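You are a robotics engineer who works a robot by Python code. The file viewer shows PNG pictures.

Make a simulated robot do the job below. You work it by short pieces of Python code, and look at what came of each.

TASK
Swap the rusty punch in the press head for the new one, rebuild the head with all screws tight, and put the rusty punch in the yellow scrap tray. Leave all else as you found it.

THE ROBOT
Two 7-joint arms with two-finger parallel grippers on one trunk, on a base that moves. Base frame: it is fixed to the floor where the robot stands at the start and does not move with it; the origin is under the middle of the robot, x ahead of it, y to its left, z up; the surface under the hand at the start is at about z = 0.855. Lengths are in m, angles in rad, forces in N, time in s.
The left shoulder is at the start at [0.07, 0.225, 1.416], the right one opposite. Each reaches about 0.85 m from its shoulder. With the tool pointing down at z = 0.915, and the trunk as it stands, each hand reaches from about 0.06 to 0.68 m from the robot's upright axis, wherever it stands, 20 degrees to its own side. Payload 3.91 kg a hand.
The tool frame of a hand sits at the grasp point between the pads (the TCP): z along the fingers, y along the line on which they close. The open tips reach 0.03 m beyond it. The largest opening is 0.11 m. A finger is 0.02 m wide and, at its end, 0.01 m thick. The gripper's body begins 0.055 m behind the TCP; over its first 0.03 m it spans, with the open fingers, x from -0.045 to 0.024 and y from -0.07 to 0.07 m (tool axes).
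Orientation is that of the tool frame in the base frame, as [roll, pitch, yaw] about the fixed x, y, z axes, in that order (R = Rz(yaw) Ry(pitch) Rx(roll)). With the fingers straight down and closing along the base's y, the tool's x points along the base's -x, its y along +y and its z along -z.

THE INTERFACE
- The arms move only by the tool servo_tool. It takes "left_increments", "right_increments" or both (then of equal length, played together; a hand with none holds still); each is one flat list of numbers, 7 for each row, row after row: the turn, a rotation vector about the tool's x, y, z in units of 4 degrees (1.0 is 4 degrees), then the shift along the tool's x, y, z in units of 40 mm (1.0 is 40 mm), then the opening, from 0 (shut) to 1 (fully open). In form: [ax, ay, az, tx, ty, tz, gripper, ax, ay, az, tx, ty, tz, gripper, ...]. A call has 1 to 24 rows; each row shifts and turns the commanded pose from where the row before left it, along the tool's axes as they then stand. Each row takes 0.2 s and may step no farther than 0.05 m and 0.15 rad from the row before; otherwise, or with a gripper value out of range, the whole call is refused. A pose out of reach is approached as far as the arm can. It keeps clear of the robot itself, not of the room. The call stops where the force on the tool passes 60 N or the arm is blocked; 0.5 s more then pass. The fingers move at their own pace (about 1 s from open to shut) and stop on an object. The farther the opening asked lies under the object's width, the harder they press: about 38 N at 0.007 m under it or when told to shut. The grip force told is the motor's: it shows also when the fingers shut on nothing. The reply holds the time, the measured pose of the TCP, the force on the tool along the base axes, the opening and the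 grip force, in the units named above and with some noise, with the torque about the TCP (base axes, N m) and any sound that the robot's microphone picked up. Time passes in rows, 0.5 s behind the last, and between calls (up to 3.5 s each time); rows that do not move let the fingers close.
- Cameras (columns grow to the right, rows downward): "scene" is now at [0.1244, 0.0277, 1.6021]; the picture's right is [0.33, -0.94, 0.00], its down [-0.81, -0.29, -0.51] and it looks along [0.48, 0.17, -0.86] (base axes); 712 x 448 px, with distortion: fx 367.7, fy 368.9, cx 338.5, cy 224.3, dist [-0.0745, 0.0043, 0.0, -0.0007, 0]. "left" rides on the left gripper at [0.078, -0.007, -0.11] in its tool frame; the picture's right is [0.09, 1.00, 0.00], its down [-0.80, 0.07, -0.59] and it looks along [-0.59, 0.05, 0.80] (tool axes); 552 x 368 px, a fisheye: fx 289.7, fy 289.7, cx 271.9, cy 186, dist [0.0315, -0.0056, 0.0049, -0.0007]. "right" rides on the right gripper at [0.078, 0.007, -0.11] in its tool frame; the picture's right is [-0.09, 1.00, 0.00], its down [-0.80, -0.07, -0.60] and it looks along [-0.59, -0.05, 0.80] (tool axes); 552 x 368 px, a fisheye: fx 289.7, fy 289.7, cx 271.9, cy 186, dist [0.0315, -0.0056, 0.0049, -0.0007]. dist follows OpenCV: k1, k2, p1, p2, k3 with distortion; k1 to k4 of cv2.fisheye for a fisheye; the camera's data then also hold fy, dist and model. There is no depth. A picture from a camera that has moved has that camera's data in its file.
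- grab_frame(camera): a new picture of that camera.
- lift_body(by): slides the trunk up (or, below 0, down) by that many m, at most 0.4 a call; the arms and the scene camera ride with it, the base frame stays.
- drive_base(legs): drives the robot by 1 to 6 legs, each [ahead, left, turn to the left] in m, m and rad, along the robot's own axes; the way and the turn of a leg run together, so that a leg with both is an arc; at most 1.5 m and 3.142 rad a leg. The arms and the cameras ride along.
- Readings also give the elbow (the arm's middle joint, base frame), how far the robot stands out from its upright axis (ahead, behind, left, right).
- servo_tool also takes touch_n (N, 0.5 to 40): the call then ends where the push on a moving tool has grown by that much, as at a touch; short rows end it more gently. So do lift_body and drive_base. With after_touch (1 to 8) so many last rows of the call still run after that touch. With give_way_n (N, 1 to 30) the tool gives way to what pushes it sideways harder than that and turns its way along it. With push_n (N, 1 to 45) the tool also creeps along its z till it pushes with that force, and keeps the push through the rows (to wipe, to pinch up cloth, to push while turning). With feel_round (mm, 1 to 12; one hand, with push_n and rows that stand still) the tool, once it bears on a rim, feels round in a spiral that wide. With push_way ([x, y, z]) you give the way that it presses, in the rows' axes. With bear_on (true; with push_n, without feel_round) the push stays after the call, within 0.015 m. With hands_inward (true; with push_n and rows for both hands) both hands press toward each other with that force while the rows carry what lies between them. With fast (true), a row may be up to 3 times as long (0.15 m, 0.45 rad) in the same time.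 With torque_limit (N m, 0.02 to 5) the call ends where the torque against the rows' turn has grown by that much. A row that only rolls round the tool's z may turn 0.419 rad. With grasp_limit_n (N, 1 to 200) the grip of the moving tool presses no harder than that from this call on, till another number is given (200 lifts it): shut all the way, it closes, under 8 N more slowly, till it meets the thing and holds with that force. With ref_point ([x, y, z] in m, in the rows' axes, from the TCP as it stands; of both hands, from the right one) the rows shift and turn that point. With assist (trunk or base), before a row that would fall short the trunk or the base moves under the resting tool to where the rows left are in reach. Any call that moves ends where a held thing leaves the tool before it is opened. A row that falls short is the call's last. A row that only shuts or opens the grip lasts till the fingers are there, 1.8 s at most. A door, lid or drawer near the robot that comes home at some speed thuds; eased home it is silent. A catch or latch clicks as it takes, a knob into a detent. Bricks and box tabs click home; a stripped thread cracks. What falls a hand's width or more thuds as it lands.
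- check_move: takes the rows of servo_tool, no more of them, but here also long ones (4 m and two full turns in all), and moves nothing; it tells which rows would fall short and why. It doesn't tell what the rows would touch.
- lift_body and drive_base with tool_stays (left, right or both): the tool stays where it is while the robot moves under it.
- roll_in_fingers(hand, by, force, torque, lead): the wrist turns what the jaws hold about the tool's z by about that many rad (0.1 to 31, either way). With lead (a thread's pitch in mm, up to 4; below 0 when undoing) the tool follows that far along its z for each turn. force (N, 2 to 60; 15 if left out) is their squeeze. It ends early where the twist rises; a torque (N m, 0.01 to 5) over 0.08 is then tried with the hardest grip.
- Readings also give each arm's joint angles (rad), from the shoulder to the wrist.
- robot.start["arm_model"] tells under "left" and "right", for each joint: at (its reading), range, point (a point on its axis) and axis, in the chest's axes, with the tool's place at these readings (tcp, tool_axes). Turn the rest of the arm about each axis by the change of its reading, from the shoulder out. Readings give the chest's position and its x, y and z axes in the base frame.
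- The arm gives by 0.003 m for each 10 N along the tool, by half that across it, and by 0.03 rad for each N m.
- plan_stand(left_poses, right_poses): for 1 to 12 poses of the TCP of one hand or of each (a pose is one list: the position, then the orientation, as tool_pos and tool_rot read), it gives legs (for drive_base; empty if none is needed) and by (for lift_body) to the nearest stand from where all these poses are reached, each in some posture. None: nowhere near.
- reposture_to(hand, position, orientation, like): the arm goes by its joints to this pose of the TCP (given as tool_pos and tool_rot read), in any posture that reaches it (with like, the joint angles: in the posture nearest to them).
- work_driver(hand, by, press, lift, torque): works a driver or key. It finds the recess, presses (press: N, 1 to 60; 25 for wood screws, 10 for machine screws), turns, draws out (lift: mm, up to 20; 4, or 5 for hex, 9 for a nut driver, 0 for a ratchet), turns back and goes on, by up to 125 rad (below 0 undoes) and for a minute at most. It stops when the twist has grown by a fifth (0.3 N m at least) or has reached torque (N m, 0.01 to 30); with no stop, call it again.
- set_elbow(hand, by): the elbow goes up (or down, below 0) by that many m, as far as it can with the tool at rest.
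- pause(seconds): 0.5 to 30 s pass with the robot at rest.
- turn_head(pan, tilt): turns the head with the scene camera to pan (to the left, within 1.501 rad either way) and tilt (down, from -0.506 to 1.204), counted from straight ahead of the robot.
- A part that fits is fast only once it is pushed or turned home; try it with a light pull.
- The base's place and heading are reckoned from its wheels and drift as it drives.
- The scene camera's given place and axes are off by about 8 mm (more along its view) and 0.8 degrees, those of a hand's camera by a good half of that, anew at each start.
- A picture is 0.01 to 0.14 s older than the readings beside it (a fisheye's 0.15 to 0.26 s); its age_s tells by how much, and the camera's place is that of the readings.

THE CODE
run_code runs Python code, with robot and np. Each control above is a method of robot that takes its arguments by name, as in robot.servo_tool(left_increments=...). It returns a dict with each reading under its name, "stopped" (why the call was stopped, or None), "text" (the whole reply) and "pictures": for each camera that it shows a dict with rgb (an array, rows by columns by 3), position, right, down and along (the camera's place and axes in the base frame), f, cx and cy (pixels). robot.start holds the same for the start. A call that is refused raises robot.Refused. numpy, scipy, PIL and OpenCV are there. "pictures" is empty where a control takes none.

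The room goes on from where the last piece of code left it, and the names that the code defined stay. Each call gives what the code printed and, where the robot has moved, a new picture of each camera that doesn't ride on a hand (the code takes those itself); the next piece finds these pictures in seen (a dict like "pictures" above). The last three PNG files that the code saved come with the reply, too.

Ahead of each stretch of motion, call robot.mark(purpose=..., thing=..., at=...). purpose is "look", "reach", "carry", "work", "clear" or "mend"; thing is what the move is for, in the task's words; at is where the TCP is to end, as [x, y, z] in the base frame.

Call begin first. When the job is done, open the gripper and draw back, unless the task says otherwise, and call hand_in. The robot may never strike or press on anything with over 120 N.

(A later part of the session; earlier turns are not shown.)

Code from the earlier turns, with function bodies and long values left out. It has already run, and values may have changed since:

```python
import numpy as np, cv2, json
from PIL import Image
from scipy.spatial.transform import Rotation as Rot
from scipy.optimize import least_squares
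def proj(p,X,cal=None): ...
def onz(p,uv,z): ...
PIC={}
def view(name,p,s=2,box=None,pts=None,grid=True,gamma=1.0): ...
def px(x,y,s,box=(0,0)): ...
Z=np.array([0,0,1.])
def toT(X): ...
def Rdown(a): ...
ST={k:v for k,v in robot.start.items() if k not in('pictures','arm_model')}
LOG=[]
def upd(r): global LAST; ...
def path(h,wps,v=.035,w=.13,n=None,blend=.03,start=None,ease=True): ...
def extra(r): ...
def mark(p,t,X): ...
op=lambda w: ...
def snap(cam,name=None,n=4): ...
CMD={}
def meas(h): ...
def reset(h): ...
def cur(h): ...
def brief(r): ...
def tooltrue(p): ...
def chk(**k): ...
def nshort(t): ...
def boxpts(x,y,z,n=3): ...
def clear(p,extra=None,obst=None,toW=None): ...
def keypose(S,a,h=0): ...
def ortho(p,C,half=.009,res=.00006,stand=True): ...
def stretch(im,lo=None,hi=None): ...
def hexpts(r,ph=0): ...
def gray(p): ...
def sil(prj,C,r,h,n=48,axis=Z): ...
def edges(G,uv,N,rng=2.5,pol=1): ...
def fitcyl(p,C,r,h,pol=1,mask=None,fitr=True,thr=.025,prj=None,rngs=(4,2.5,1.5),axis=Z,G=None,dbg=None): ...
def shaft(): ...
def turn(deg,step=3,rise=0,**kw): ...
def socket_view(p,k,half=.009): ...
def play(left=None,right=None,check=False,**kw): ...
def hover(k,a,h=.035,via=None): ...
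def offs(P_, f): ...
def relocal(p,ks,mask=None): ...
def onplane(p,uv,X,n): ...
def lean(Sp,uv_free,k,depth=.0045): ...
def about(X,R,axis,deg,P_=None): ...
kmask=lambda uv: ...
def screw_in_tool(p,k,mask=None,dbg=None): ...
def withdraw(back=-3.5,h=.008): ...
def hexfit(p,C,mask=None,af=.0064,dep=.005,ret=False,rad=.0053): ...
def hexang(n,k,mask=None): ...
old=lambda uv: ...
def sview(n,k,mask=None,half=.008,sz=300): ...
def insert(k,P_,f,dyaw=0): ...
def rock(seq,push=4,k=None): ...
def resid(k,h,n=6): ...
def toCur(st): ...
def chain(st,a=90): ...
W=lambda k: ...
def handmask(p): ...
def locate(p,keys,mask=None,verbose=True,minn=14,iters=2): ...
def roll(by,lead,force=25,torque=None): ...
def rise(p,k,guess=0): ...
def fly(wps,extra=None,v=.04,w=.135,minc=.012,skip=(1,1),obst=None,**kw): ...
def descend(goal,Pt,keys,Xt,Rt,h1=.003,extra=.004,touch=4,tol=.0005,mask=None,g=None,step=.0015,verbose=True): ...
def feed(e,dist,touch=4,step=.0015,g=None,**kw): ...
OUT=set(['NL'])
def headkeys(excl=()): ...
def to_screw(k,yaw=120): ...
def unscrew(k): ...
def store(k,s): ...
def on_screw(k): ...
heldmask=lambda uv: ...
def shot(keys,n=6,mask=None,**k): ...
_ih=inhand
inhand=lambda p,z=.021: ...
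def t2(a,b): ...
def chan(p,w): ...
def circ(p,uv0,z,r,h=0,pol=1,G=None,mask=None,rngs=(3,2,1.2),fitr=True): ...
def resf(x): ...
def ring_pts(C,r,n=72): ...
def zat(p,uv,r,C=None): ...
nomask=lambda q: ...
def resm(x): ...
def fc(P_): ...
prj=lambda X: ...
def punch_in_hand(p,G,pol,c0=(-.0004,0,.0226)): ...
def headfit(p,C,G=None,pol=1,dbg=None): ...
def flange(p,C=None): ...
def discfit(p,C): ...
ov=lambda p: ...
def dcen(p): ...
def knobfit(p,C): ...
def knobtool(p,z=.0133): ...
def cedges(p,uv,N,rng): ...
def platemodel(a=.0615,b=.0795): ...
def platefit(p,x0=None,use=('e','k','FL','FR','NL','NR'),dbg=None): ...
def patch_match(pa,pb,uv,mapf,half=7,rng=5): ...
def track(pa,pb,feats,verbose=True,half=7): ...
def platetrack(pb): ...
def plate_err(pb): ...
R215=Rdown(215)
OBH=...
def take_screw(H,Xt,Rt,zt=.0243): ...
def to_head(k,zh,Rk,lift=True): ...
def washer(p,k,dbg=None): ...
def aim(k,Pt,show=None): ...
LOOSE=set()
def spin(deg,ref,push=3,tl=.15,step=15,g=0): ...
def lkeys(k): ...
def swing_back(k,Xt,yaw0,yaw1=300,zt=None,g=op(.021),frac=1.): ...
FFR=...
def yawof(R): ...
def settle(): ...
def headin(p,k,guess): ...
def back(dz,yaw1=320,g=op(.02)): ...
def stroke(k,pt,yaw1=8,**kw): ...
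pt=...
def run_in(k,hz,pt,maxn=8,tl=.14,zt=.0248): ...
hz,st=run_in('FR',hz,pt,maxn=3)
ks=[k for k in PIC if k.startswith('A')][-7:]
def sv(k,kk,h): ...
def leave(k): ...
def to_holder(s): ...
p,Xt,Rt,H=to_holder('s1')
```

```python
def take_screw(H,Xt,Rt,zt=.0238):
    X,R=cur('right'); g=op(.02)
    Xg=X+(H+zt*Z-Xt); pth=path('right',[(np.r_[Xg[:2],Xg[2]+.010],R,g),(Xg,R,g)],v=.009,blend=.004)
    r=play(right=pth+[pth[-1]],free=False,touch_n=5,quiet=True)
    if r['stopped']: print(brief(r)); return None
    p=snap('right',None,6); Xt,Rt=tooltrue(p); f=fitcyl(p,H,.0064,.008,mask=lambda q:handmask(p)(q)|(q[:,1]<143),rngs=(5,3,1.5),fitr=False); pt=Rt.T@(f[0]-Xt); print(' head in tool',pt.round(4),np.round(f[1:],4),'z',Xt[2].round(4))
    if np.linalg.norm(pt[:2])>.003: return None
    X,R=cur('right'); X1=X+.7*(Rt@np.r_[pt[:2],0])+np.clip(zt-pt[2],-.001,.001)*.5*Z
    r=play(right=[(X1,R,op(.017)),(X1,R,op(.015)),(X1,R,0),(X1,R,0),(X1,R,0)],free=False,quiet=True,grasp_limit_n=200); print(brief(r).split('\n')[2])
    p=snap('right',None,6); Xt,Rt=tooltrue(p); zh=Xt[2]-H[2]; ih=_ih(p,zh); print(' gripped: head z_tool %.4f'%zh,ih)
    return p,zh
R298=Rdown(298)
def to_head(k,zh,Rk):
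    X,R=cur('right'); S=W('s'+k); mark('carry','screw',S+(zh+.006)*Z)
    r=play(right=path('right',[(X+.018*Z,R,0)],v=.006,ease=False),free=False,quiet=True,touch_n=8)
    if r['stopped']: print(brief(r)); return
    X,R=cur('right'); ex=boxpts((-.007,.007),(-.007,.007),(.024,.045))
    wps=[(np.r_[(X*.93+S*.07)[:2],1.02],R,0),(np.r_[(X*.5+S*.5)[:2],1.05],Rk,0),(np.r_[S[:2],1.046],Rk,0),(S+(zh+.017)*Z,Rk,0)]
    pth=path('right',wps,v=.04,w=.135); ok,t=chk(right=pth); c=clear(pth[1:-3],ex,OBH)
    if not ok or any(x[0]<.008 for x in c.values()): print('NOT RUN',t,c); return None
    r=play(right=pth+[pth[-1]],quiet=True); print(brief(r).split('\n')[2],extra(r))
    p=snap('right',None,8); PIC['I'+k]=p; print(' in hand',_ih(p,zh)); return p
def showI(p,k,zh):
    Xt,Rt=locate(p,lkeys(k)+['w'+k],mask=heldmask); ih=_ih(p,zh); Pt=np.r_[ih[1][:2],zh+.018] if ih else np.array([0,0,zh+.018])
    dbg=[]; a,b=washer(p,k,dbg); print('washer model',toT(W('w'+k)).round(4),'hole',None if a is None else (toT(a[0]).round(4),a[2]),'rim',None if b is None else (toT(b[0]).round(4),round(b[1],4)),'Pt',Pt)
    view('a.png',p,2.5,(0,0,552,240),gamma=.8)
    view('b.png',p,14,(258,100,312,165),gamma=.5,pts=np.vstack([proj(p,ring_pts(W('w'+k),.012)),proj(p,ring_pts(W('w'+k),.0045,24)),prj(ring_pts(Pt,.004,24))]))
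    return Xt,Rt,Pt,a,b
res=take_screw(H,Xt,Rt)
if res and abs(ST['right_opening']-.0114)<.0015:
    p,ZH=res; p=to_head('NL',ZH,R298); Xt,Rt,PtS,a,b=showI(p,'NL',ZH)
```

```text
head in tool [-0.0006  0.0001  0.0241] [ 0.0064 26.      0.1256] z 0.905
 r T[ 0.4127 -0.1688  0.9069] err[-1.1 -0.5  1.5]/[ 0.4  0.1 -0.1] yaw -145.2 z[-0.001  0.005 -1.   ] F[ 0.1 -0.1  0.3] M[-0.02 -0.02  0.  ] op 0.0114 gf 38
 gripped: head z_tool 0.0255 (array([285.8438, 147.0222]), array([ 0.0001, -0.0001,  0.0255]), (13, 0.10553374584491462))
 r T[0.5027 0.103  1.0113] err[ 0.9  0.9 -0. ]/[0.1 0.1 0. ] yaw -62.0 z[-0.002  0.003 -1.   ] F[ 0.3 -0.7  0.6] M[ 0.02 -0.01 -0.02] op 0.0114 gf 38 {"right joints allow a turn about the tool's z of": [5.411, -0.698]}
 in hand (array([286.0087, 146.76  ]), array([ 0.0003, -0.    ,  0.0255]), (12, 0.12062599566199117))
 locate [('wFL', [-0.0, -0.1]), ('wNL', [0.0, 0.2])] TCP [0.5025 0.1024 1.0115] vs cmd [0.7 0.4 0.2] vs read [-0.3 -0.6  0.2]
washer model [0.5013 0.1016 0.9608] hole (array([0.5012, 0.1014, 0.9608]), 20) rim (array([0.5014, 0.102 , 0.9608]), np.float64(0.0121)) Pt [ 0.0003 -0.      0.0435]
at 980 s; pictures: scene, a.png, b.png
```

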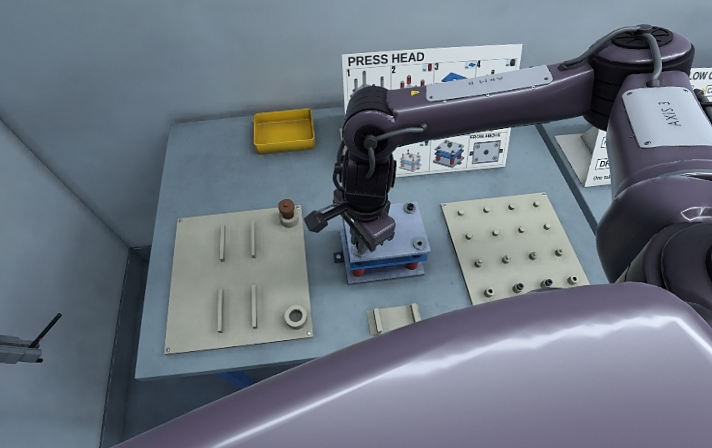

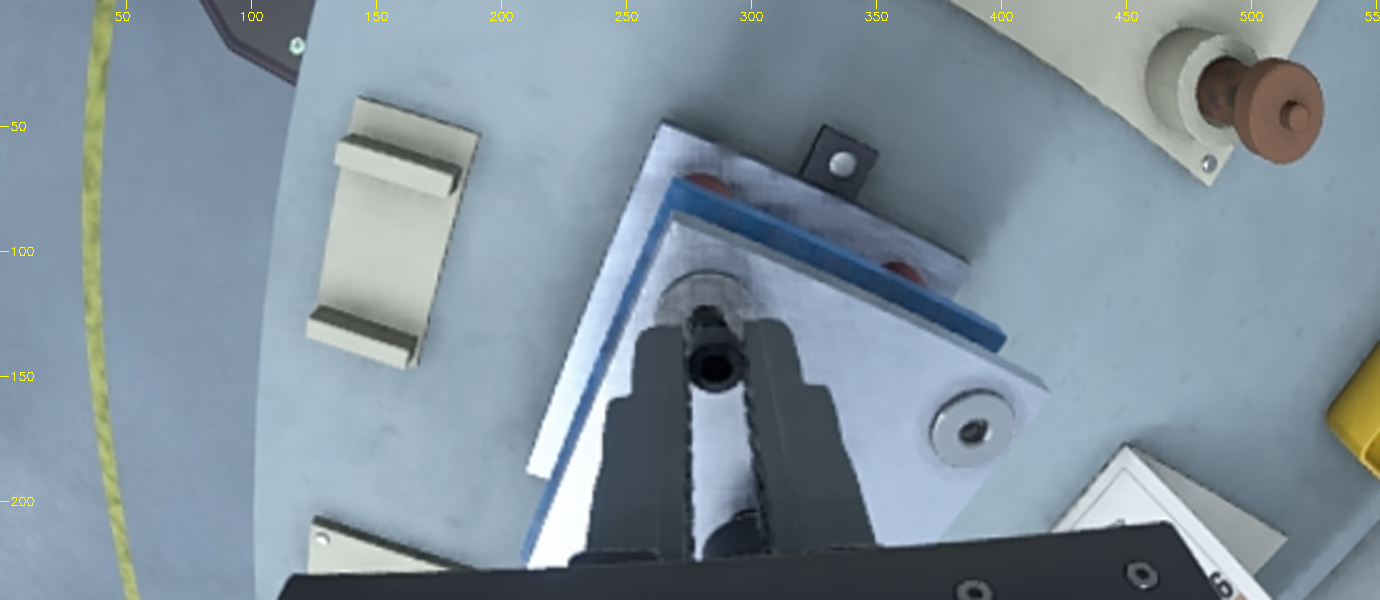

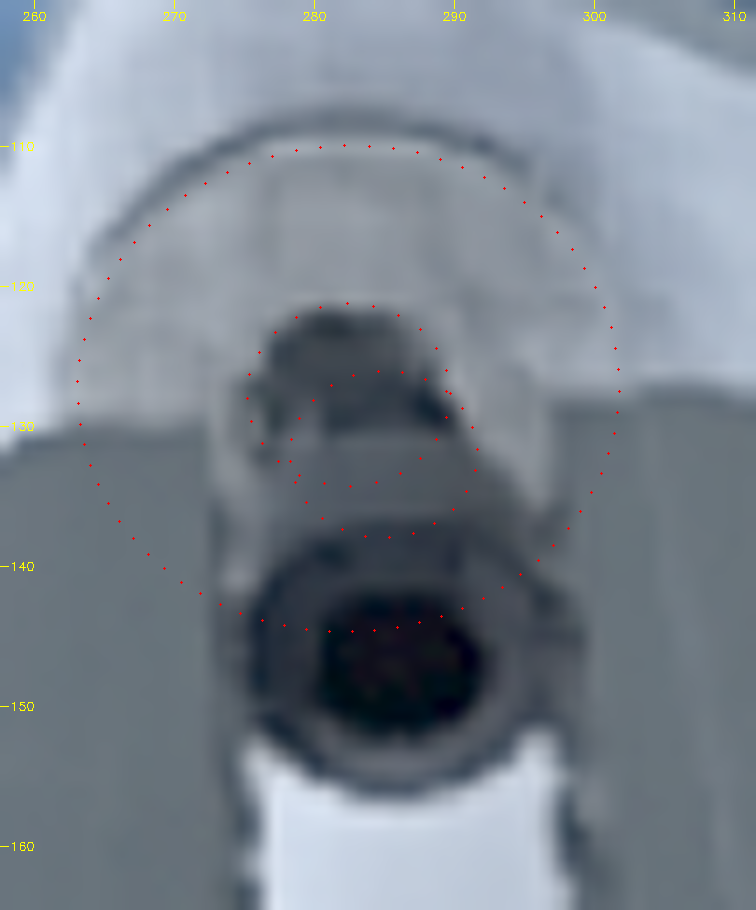

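```python
def feats_from(p,pts): return [(px(x,y,2.5),z) for x,y,z in pts]
def set_screw(k,pI,F,Pt,C=None):
    C=W('w'+k) if C is None else C
    Xt,Rt=tooltrue(pI); e=C-(Xt+Rt@Pt); X,R=cur('right'); X1=X+e*np.array([.9,.9,1])+.0027*Z
    pth=path('right',[(np.r_[X1[:2],X1[2]+.002],R,0),(X1,R,0)],v=.005,blend=.002)
    r=play(right=pth+[pth[-1]],free=False,quiet=True,touch_n=3)
    if r['stopped']: print(brief(r))
    p=snap('right',None,8); PIC['A%d'%len(PIC)]=p; Xt,Rt=track(pI,p,F); e=C-(Xt+Rt@Pt); print(' to go',(toT(e)*1e3).round(1))
    im1=view(None,p,10,(258,100,312,170),gamma=.5,pts=np.vstack([proj(p,ring_pts(C,.012)),proj(p,ring_pts(C,.0045,24)),prj(ring_pts(Pt,.004,24))]))
    if np.linalg.norm(e[:2])>.0018: Image.fromarray(im1).save('b.png'); return None
    r=feed(e*.8,-e[2]+.0075,touch=3,step=.001)
    p=snap('right',None,8); PIC['A%d'%len(PIC)]=p; Xt,Rt=track(pI,p,F); tip=Xt+Rt@Pt; print(' tip',toT(tip).round(4),'off',(toT(tip-C)*1e3).round(1),'in hand',_ih(p,Pt[2]-.018))
    im2=view(None,p,10,(258,100,312,170),gamma=.5,pts=np.vstack([proj(p,ring_pts(C,.012)),proj(p,ring_pts(C,.0045,24)),prj(ring_pts(Pt,.004,24))]))
    Image.fromarray(np.hstack([im1,im2])).save('b.png'); return tip-C,p,Xt,Rt
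FNL=feats_from(p,[(973,430,.961),(1046,390,.957),(1004,338,.921),(665,124,.865),(842,163,.86),(362,100,.856),(478,134,.856),(416,362,.86),(320,538,.858),(1209,163,.858),(528,470,.865),(1128,446,.87),(675,180,.92)])
res=set_screw('NL',PIC['INL'],FNL,PtS)
```

```text
track n 13 res [0.1 0.2 0.1 0.1 0.1 0.2 0.2 0.1 0.1 0.1 0.  0.1 0.2] TCP [0.5017 0.1003 1.0087] vs cmd [ 0.7 -0.8  1.8]
 to go [-0.2  1.1 -4.3]
 feed stopped in row 10  F [ 1.8  1.8 -0.1] went 0.0061
 track n 13 res [0.1 0.1 0.2 0.  0.2 0.1 0.1 0.2 0.1 0.  0.2 0.3 1.7] TCP [0.5012 0.1012 1.0011] vs cmd [ 0.3 -0.7  0.3]
 tip [0.5013 0.1015 0.9576] off [-0.  -0.1 -3.2] in hand (array([285.6044, 149.1325]), array([-0.0012, -0.0003,  0.0255]), (13, 0.08297766733984965))
at 983 s; pictures: scene, b.png
```

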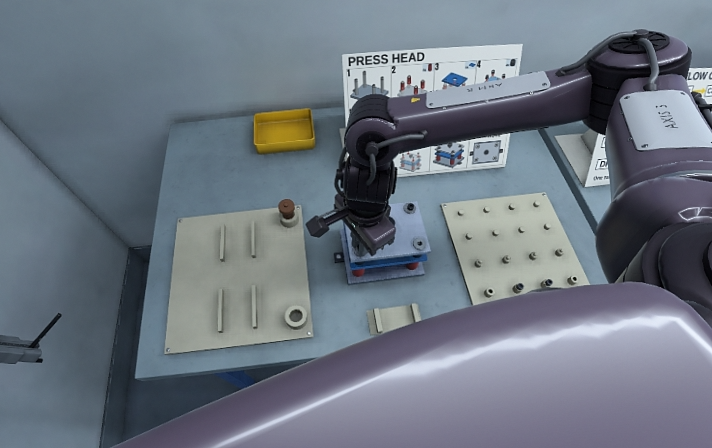

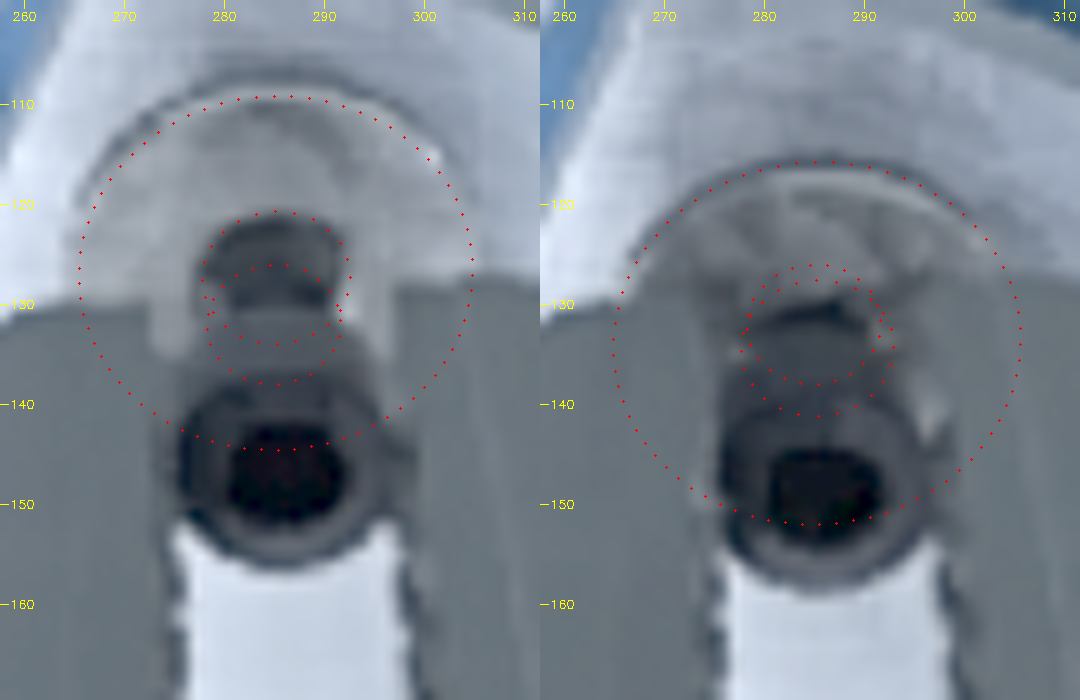

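```python
ks=[k for k in PIC if k.startswith('A')][-2:]
pG=PIC['R62']
ims=[view(None,stretchp,14,(270,118,302,166),gamma=.45) for stretchp in (PIC['INL'],PIC[ks[0]],PIC[ks[1]])]
Image.fromarray(np.hstack(ims)).save('a.png')
ims=[view(None,x,14,(270,118,302,166),gamma=.45) for x in (PIC['R61'],PIC['R62'],PIC['R63'])]
Image.fromarray(np.hstack(ims)).save('b.png')
s=snap('scene','S80',8); view('c.png',s,20,(340,228,385,268),gamma=.7)
for zt,r_ in ((.0255,.0064),(.0335,.0064),(.0435,.004)): print(zt,prj(np.array([[r_,0,zt],[0,0,zt],[-r_,0,zt]]))[:,1].round(1))
```

```text
0.0255 [136.8 147.2 157.1]
0.0335 [130.2 140.3 149.9]
0.0435 [126.4 132.4 138.3]
at 983 s; pictures: a.png, b.png, c.png
```

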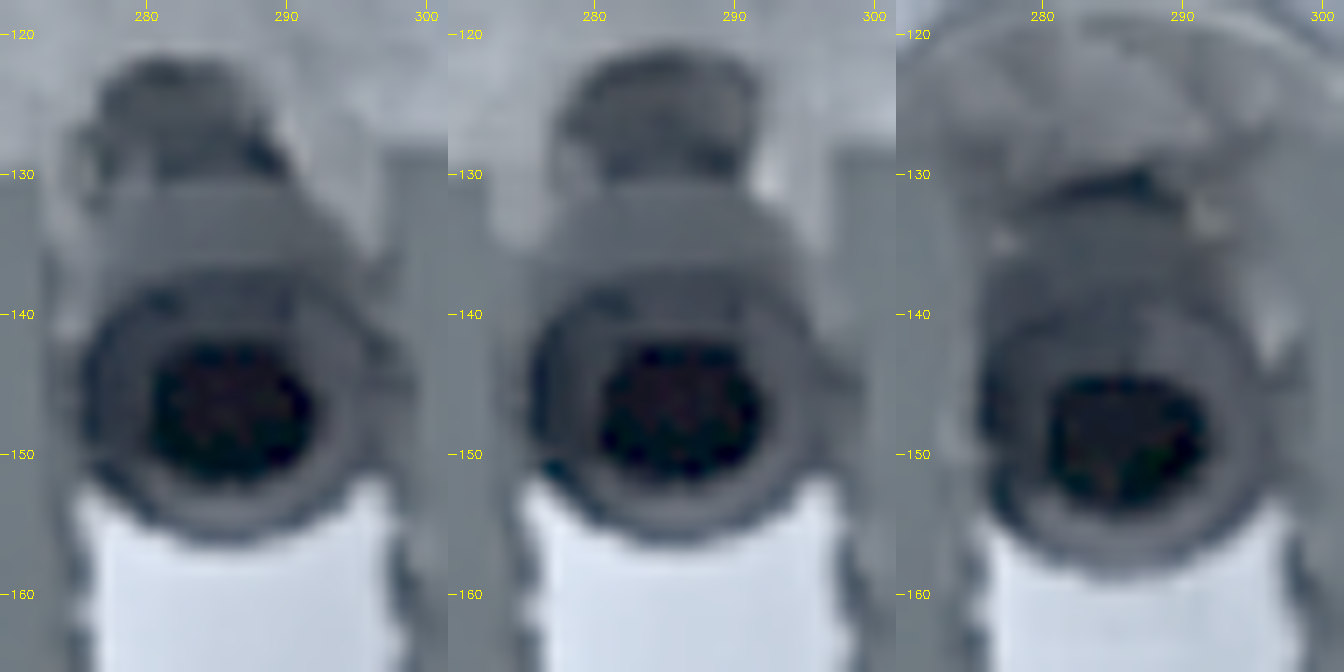

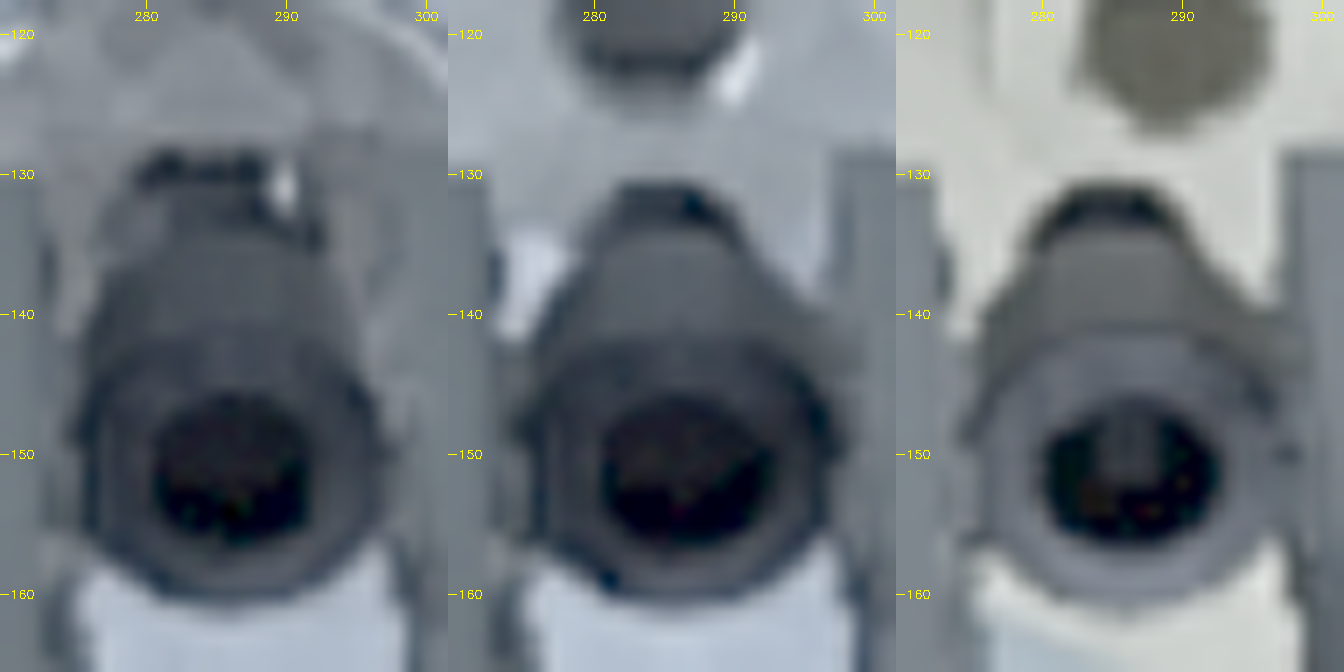

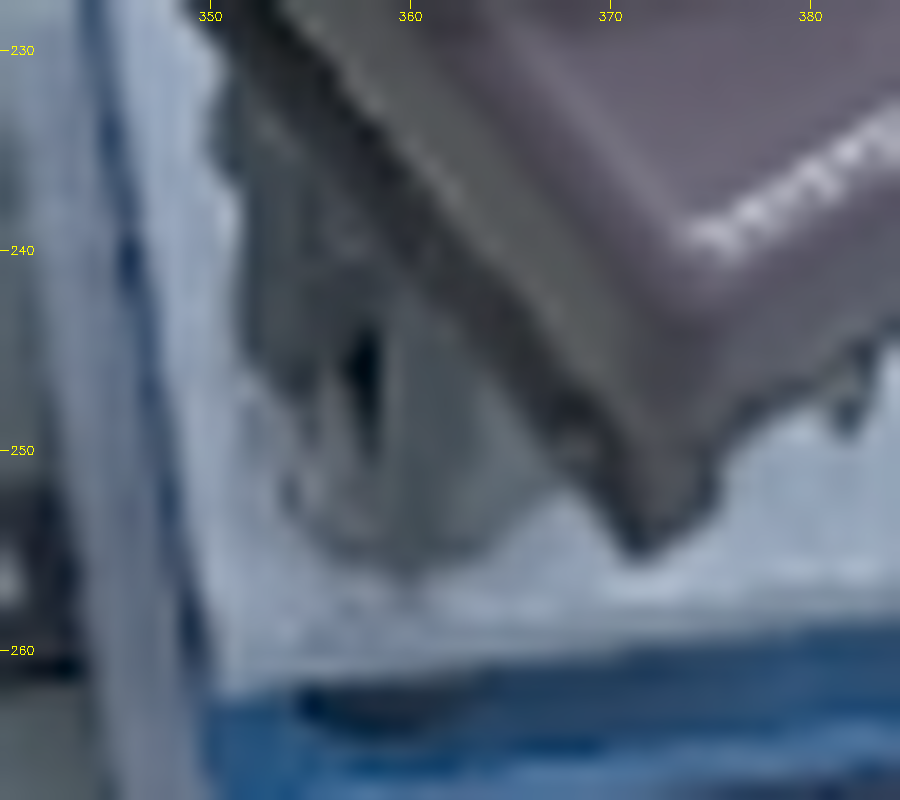

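```python
def look_in(k,F,Pt,name='b.png'):
    p=snap('right',None,8); PIC['A%d'%len(PIC)]=p; Xt,Rt=track(PIC['I'+k],p,F); C=W('w'+k); ax=Rt.T@(C-Xt); ih=_ih(p,.0245)
    print(' washer seat in tool',ax.round(4),'head px',None if ih is None else ih[0].round(1),'F',(Rt.T@np.array(ST.get('right_mean force',ST['right_force']))).round(1),'op',ST['right_opening'])
    if ih:
        o=least_squares(lambda h:proj(p,W('s'+k)+h[0]*Z)[0]-ih[0],[.006],x_scale=.001); print(' rise if on axis %.4f'%o.x[0],o.fun.round(1))
    view(name,p,14,(258,105,312,170),gamma=.5,pts=np.vstack([proj(p,ring_pts(C,.012)),proj(p,ring_pts(C,.0045,24))])); return p,Xt,Rt
X,R=cur('right'); X1=X+R@np.array([.0013,.0003,0])
r=play(right=[(X+(X1-X)*f,R,0) for f in (0,.25,.5,.75,1,1,1)],push_n=2,free=False,quiet=True); print(brief(r).split('\n')[2],extra(r))
p,Xt,Rt=look_in('NL',FNL,PtS)
```

```text
r T[0.5001 0.1012 0.9996] err[0. 0. 0.]/[0. 0. 0.] yaw -62.4 z[ 0.011  0.004 -1.   ] F[4.9 1.3 2.9] M[-0.02 -0.11  0.  ] op 0.0114 gf 38 {'left_mean force': [0.22, 0.27, -0.17], 'right_mean force': [4.22, 2.63, 3.71], "right joints allow a turn about the tool's z of": [5.411, -0.698]}
 track n 13 res [0.1 0.1 0.3 0.1 0.1 0.2 0.  0.3 0.3 0.1 0.2 0.4 1.3] TCP [0.5015 0.1014 0.9994] vs cmd [ 1.4  0.2 -0.2]
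 washer seat in tool [ 0.0003 -0.0004  0.0385] head px [285.6 148.9] F [-1.4  4.8 -3.7] op 0.0114
 rise if on axis 0.0073 [ 0.2 -0. ]
at 985 s; pictures: scene, b.png
```

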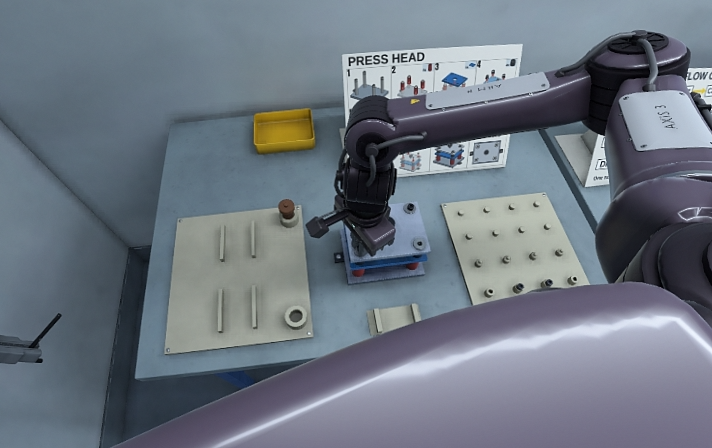

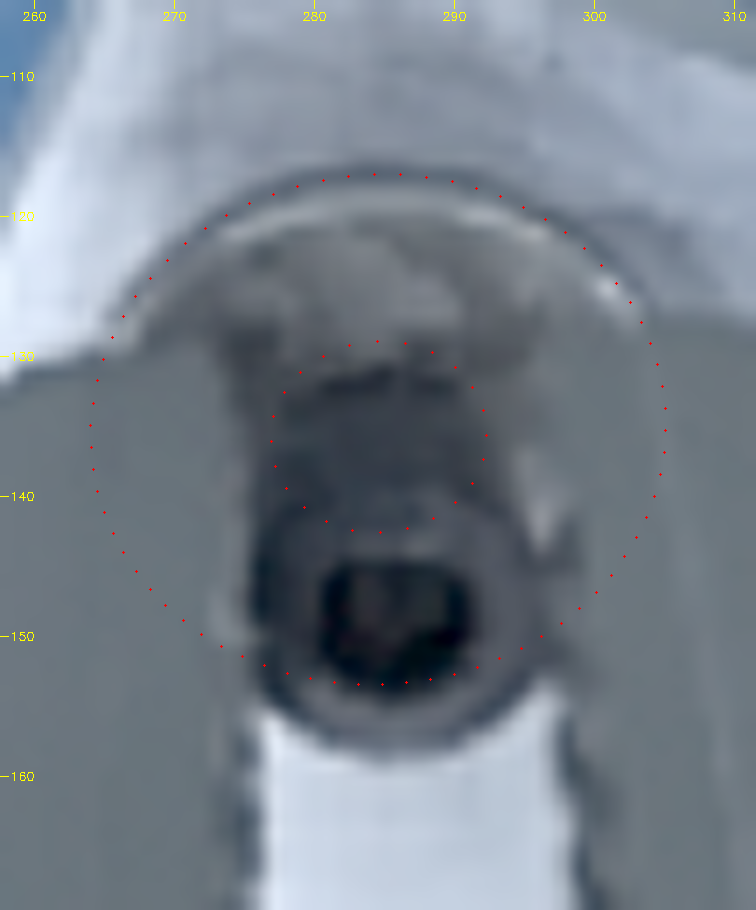

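```python
X,R=cur('right'); X1=X+R@np.array([-.0003,.0012,0])
r=play(right=[((X+X1)/2,R,0),(X1,R,0),(X1,R,0),(X1,R,0)],free=False,quiet=True); print(R.T@np.array(r['right_mean force']))
mark('work','screw',W('sNL')+.025*Z)
r=spin(280,(.0002,0),push=2.5,step=16)
LOOSE.add('NL'); OUT.discard('NL')
X,R=cur('right'); CMD['right']=(X,Rdown(yawof(R)))
p=back(-.0003,298); Xt,Rt=track(PIC['INL'],p,FNL); print('axis in tool',Rt.T@(W('sNL')+.006*Z-Xt)); rise(p,'sNL',.006)
view('b.png',p,14,(258,105,312,170),gamma=.5,pts=np.vstack([proj(p,ring_pts(W('wNL'),.012)),proj(p,ring_pts(W('sNL')+.006*Z,.0064,24))]))
```

```text
[-1.1386  1.1737 -3.7555]
t=989.8 stopped=None  r T[0.5009 0.1013 0.9995] err[0. 0. 0.]/[0. 0. 0.] yaw 17.8 z[ 0.001  0.003 -1.   ] F[1.4 0.  1.4] M[-0.07 -0.07  0.04] op 0.0114 gf 38 dz -0.0001 {}
 track n 13 res [0.2 0.1 0.2 0.1 0.1 0.2 0.  0.3 0.2 0.  0.2 0.6 1.4] TCP [0.5008 0.102  0.9968] vs cmd [-0.1  0.7 -2.4]
axis in tool [-0.0005  0.0002  0.0219]
 rise 0.0062 res [ 0.2 -0. ] fit (np.float64(0.006319347570297755), 46, 0.10890278051446851) in tool [-0.0005  0.0002  0.0218] washer None
at 995 s; pictures: scene, b.png
```

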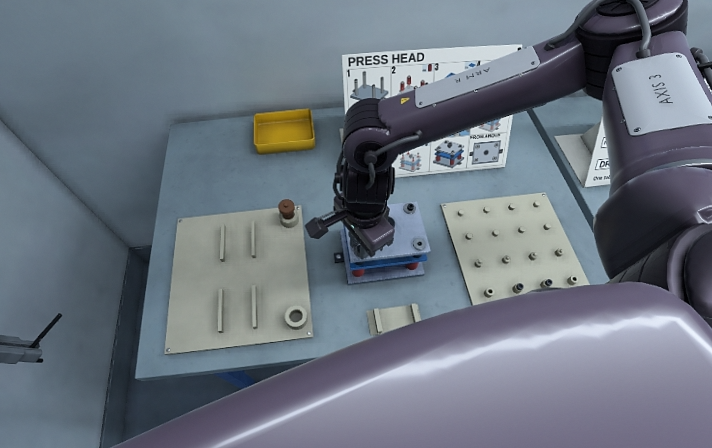

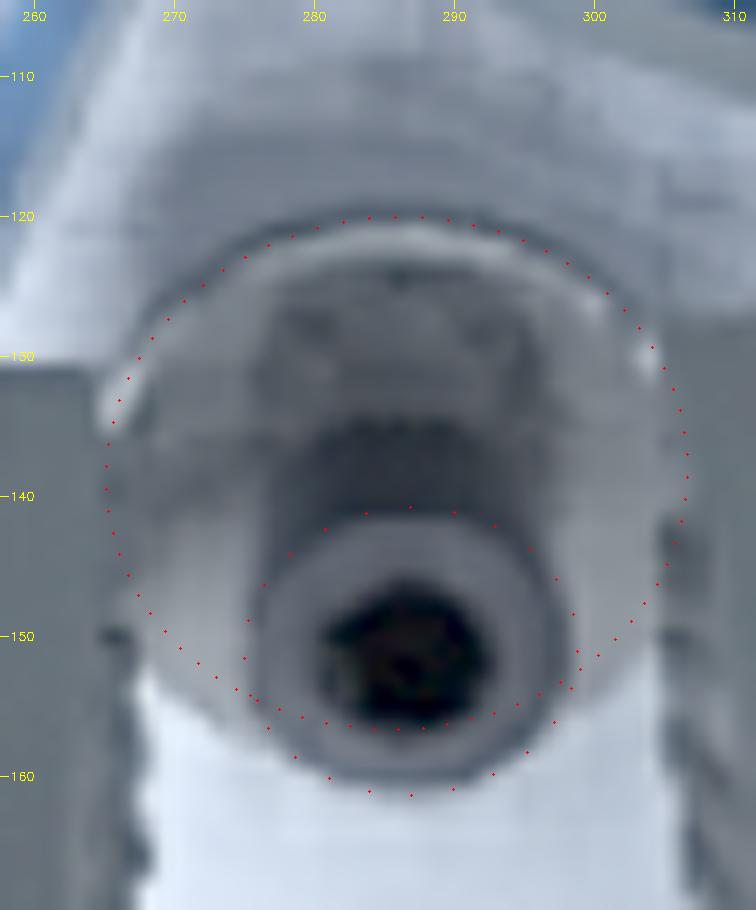

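```python
FEAT={'NL':FNL,'FR':FFR}
def headin2(p,k,guess):
    Xt,Rt=track(PIC['I'+k],p,FEAT[k],verbose=False); C=W('s'+k)
    f=fitcyl(p,C+guess*Z,.0064,.008,mask=handmask(p),rngs=(5,3,1.5)); uv=proj(p,f[0])[0]
    o=least_squares(lambda h:proj(p,C+h[0]*Z)[0]-uv,[guess],x_scale=.001); h=o.x[0]
    hz=.5*(h+guess); pt=Rt.T@(onz(p,uv,C[2]+hz)-Xt)
    print(' %s rise %.4f (expected %.4f) res %.1f'%(k,h,guess,o.fun[0]),'head in tool',pt.round(4),'fit',np.round(f[1:],4),'yaw %.1f'%yawof(Rt),'z',toT(Rt[:,2])[:2].round(3))
    return hz,pt,Xt,Rt
def run_in(k,hz,pt,maxn=8,tl=.13):
    for i in range(maxn):
        zt=max(.0222,.0247-max(hz-.001,0))
        tn,st=stroke(k,pt,step=19 if hz>.0019 else 13.3,tl=tl,zt=zt,grip=200)
        hz-=tn/360*.00125
        if st: return hz,st
        if hz<-.0008: print('no seat found'); return hz,None
        p=back(-tn/360*.00125,298); hz,pt,Xt,Rt=headin2(p,k,hz)
        if np.linalg.norm(pt[:2])>.003: print('off centre'); return hz,None
    return hz,None
hz,pt,Xt,Rt=headin2(p,'NL',.0062)
hz,st=run_in('NL',hz,pt,maxn=8)
print(hz,st); print(brief(LOG[-1]))
```

```text
NL rise 0.0062 (expected 0.0062) res 0.2 head in tool [-0.0005  0.0001  0.0217] fit [ 0.0063 46.      0.1138] yaw 298.0 z [ 0.003 -0.003]
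 stroke 290 deg F0 [-1.7 -1.5 -0.2] F [-1.9 -0.4 -0.1] M [0.01 0.03 0.04] op 0.0119 None
 NL rise 0.0051 (expected 0.0052) res 0.8 head in tool [-0.0003 -0.0006  0.0226] fit [ 0.0063 46.      0.1194] yaw 298.3 z [ 0.004 -0.004]
 stroke 290 deg F0 [1.5 0.9 1.1] F [ 1.7  3.3 -3.3] M [ 0.03 -0.1   0.04] op 0.0118 None
 NL rise 0.0045 (expected 0.0041) res 0.1 head in tool [-0.0004  0.0015  0.0216] fit [ 0.0062 50.      0.1391] yaw 298.3 z [ 0.005 -0.004]
 stroke 290 deg F0 [-2.5 -0.4 -0.7] F [-2.2  0.1  0.5] M [ 0.01  0.12 -0.03] op 0.0123 None
 NL rise 0.0034 (expected 0.0033) res 0.8 head in tool [ 0.0004 -0.0012  0.0227] fit [ 0.0063 47.      0.1153] yaw 298.5 z [0. 0.]
 stroke 290 deg F0 [ 3.8 -2.  -0.8] F [-0.6 -1.8 -0.2] M [-0.03  0.01  0.02] op 0.0116 None
 NL rise 0.0025 (expected 0.0023) res 0.3 head in tool [-0.0007 -0.0005  0.0235] fit [ 0.0062 50.      0.1306] yaw 298.4 z [ 0.003 -0.   ]
 stroke 289 deg F0 [-1.2  1.   1.4] F [-2.2  2.8  2.4] M [0.02 0.   0.1 ] op 0.0115 None
 NL rise 0.0017 (expected 0.0014) res 0.7 head in tool [-0.     -0.0002  0.0215] fit [ 0.0062 49.      0.1101] yaw 298.8 z [ 0.005 -0.004]
 stroke 60 deg F0 [ 2.3 -0.3  0.4] F [ 0.1 -0.5  0.7] M [-0.    0.08 -0.03] op 0.0118 stopped in row 7 (right hand): the torque grew by the amount asked; the commanded pose is now the measured one
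0.0013392626843620322 stopped in row 7 (right hand): the torque grew by the amount asked; the commanded pose is now the measured one
t=1052.1 stopped=stopped in row 7 (right hand): the torque grew by the amount asked; the commanded pose is now the measured one
 l T[0.3399 0.6378 1.0779] err[ 0.1  0.1 -1.1]/[ 0.  -0.   0.1] yaw -51.5 z[ 0.101 -0.325 -0.94 ] F[-0.1  0.5 -0.9] M[ 0.02 -0.02 -0.01] op 0.0047 gf 38
 r T[0.5003 0.1004 0.9917] err[0. 0. 0.]/[0. 0. 0.] yaw -121.6 z[-0.001  0.    -1.   ] F[ 0.1 -0.5  0.7] M[-0.    0.08 -0.03] op 0.0118 gf 37
at 1052 s; pictures: scene
```

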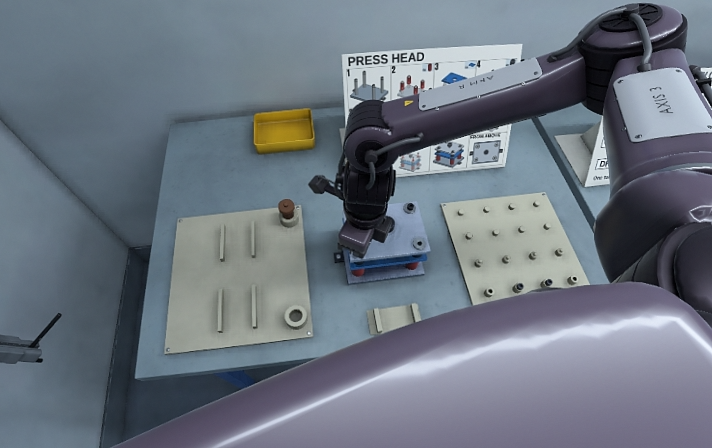

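```python
def creep(deg=12,n=6,lim=.2):
    out=[]
    for i in range(n):
        rows=[0,0,deg/8,0,0,0,0]*2+[0,0,0,0,0,0,0]
        r=upd(robot.servo_tool(right_increments=rows,torque_limit=.25)); Xm,Rm=meas('right'); M=ST['right_wrist_torque'][2]
        print(' yaw %.1f M %.2f F'%(yawof(Rm),M),toT(ST['right_force']).round(1),'z %.4f'%Xm[2],'op',ST['right_opening'],r['stopped'])
        if M>=lim or r['stopped']: break
    reset('right')
creep(14,5)
p=snap('right',None,8); PIC['A%d'%len(PIC)]=p; view('b.png',p,14,(258,105,312,170),gamma=.5)
```

```text
yaw 225.0 M 0.02 F [-1.3 -0.6  1.8] z 0.9917 op 0.0121 None
 yaw 210.8 M 0.00 F [-0.9 -0.4  1.3] z 0.9934 op 0.0122 None
 yaw 196.7 M 0.02 F [-0.3  3.1  0.7] z 0.9918 op 0.0119 None
 yaw 182.5 M -0.04 F [-1.4  3.2  1.6] z 0.9922 op 0.0117 None
 yaw 168.7 M 0.09 F [0.6 1.8 2.2] z 0.9922 op 0.0112 None
at 1057 s; pictures: scene, b.png
```

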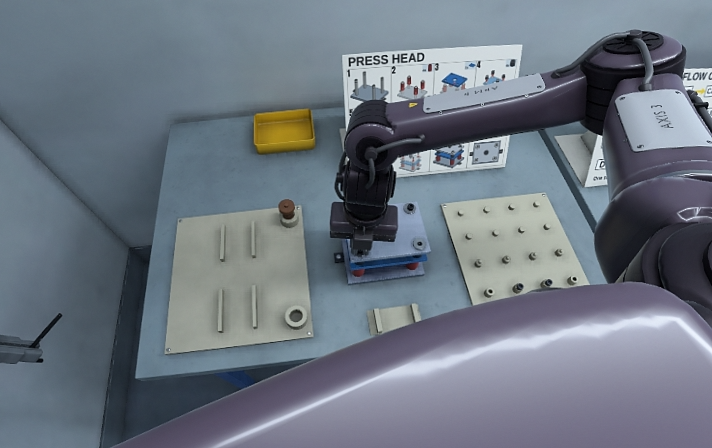

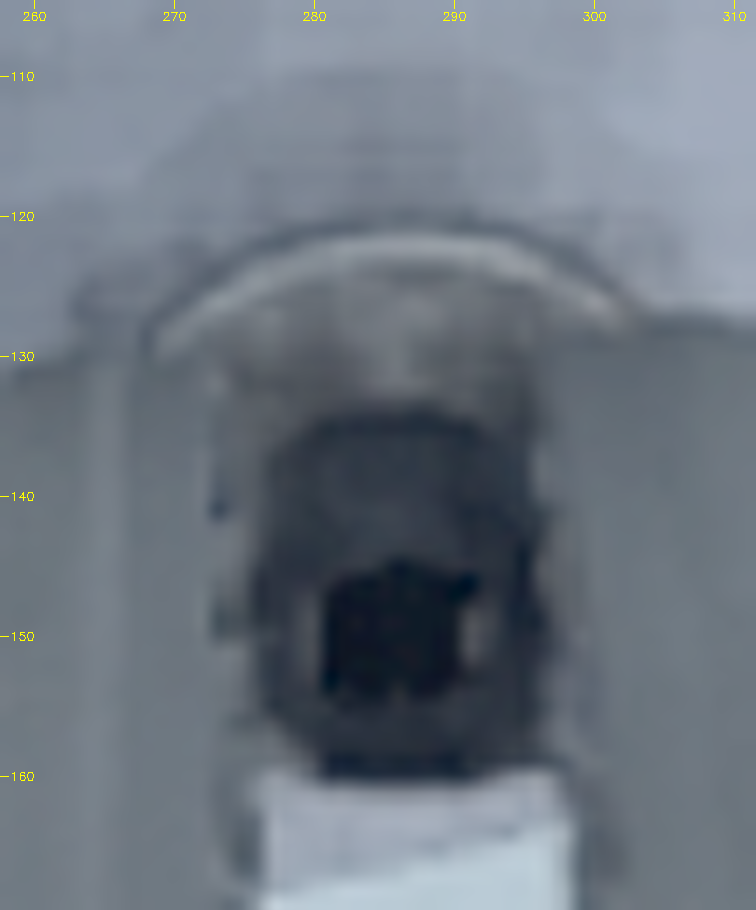

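```python
p0=p; ims=[view(None,p0,16,(272,130,300,166),gamma=.4,grid=False)]
for i in range(2):
    creep(15,1); p=snap('right',None,10); ims.append(view(None,p,16,(272,130,300,166),gamma=.4,grid=False))
PIC['A%d'%len(PIC)]=p
Image.fromarray(np.hstack(ims)).save('b.png')
Xt,Rt=locate(p,['wFL','wNR','knob','sFR'],mask=heldmask); 
ih=_ih(p,.023); o=least_squares(lambda h:proj(p,W('sNL')+h[0]*Z)[0]-ih[0],[.001],x_scale=.001); print(' rise if on axis %.4f'%o.x[0],o.fun.round(1))
view('a.png',p,2.5,(0,0,552,240),gamma=.8)
```

```text
yaw 154.0 M 0.12 F [0.5 5.2 0.9] z 0.9923 op 0.0116 None
 yaw 139.0 M 0.14 F [0.6 3.7 0.2] z 0.9921 op 0.0119 None
no landmarks
 rise if on axis 0.0018 [ 2.3 -0.2]
at 1059 s; pictures: scene, b.png, a.png
```

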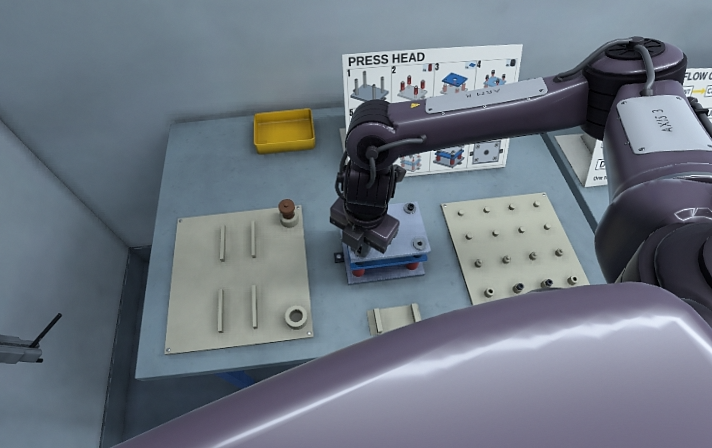

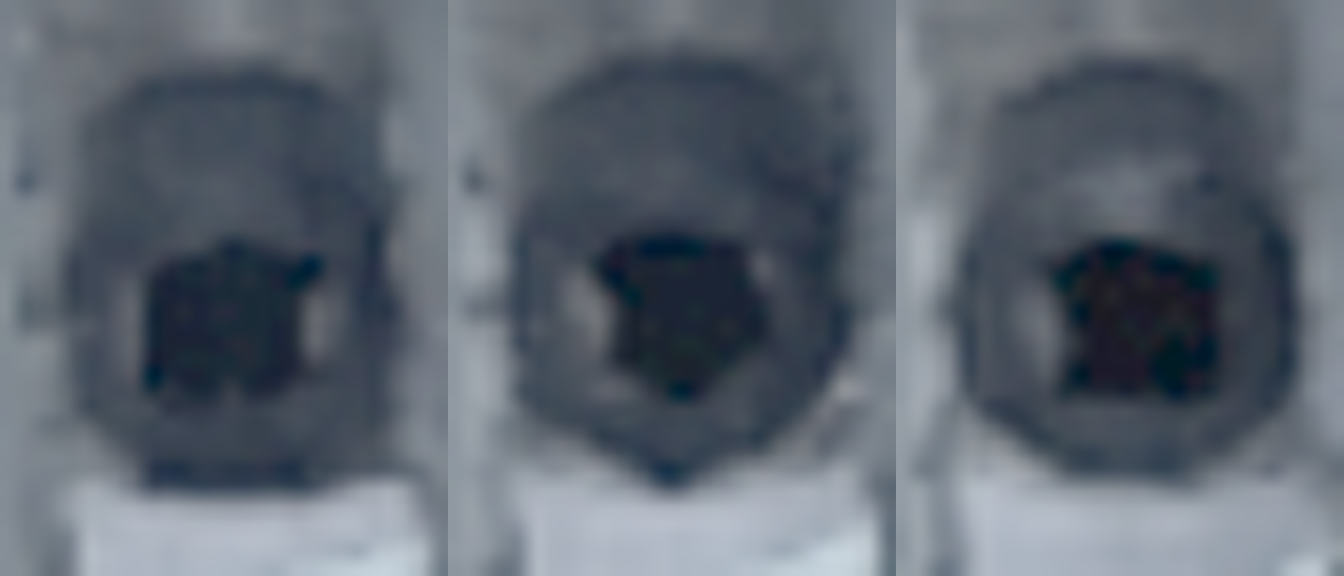

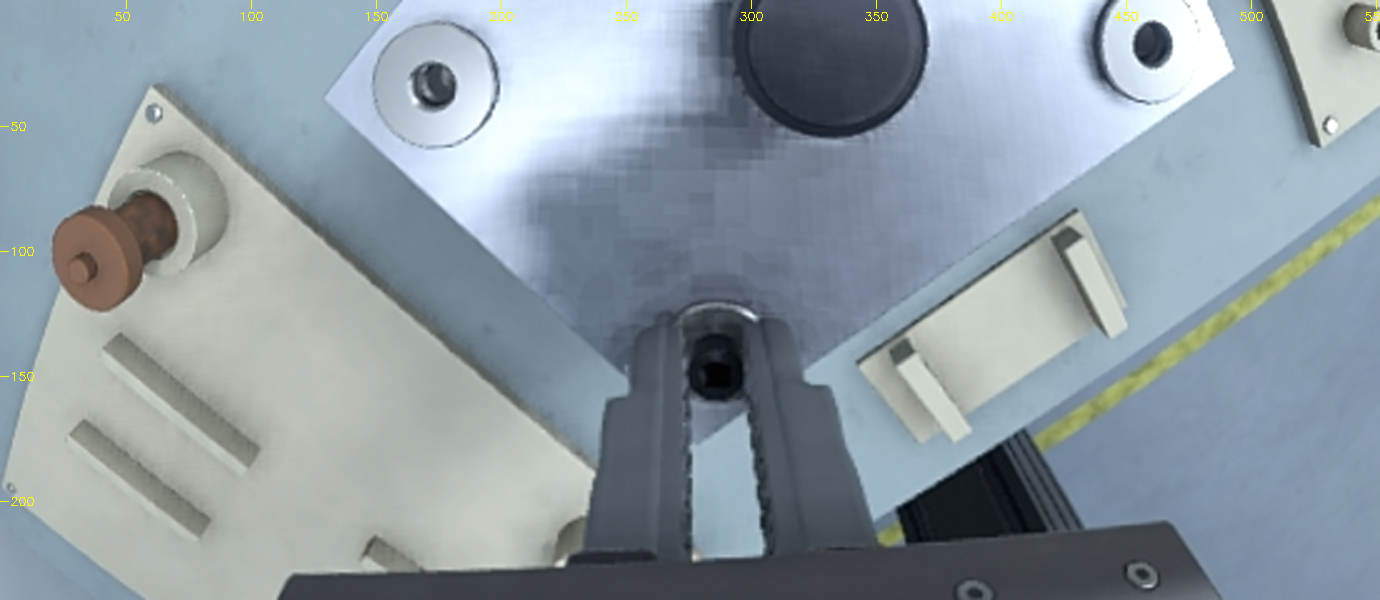

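```python
def leave(k):
    X,R=cur('right'); mark('clear','screw',X+.03*Z); g=op(.022)
    r=play(right=[(X,R,g),(X,R,g),(X+.002*Z,R,g),(X+.008*Z,R,g),(X+.015*Z,R,g),(X+.019*Z,R,g),(X+.02*Z,R,g),(X+.02*Z,R,g)],free=False,quiet=True)
    p=snap('right',None,8); PIC['L'+k]=p; hz,pt,Xt,Rt=headin(p,k,0); return p
p=leave('NL')
def gap(p,k,name=None):
    """head's height over its own washer, from the two outlines"""
    hm=handmask(p); C=W('s'+k); f=fitcyl(p,C,.0064,.008,mask=hm,rngs=(5,3,1.5),fitr=False); c=proj(p,f[0])[0]
    return view(name,p,16,(c[0]-24,c[1]-28,c[0]+24,c[1]+20),gamma=.6,pts=np.vstack([proj(p,ring_pts(C,.0064,36)),proj(p,ring_pts(C-.008*Z,.0064,36)),proj(p,ring_pts(C-.008*Z,.012))]))
q=PIC['R53']
Image.fromarray(np.hstack([gap(q,'NL'),gap(p,'NL')])).save('b.png')
rise(q,'sNL',0); rise(PIC['R57'],'sNL',0); rise(PIC['R58'],'sNL',0)
```

```text
NL rise -0.0001 (expected 0.0000) res -0.3 head in tool [ 0.     -0.0018  0.0434] fit [ 0.0062 50.      0.1121] marks ['wNR', 'wFL', 'knob'] yaw 138.5 z [0.004 0.005]
 rise -0.0000 res [-0.  0.] fit (np.float64(0.0062473213496470606), 50, 0.09434063420771013) in tool [0.0008 0.0006 0.0514] washer [-0.0013  0.0001  0.008 ]
 rise -0.0001 res [ 0.1 -0. ] fit (np.float64(0.006225044205388085), 48, 0.11386752119092247) in tool [-0.0008 -0.0003  0.0258] washer [ 0.0002 -0.0002  0.008 ]
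 rise 0.0001 res [ 0.1 -0. ] fit (np.float64(0.006208208599722195), 50, 0.11569542638391038) in tool [-0.0005  0.0002  0.0224] washer [-0.0016 -0.001   0.008 ]
at 1061 s; pictures: scene, b.png
```

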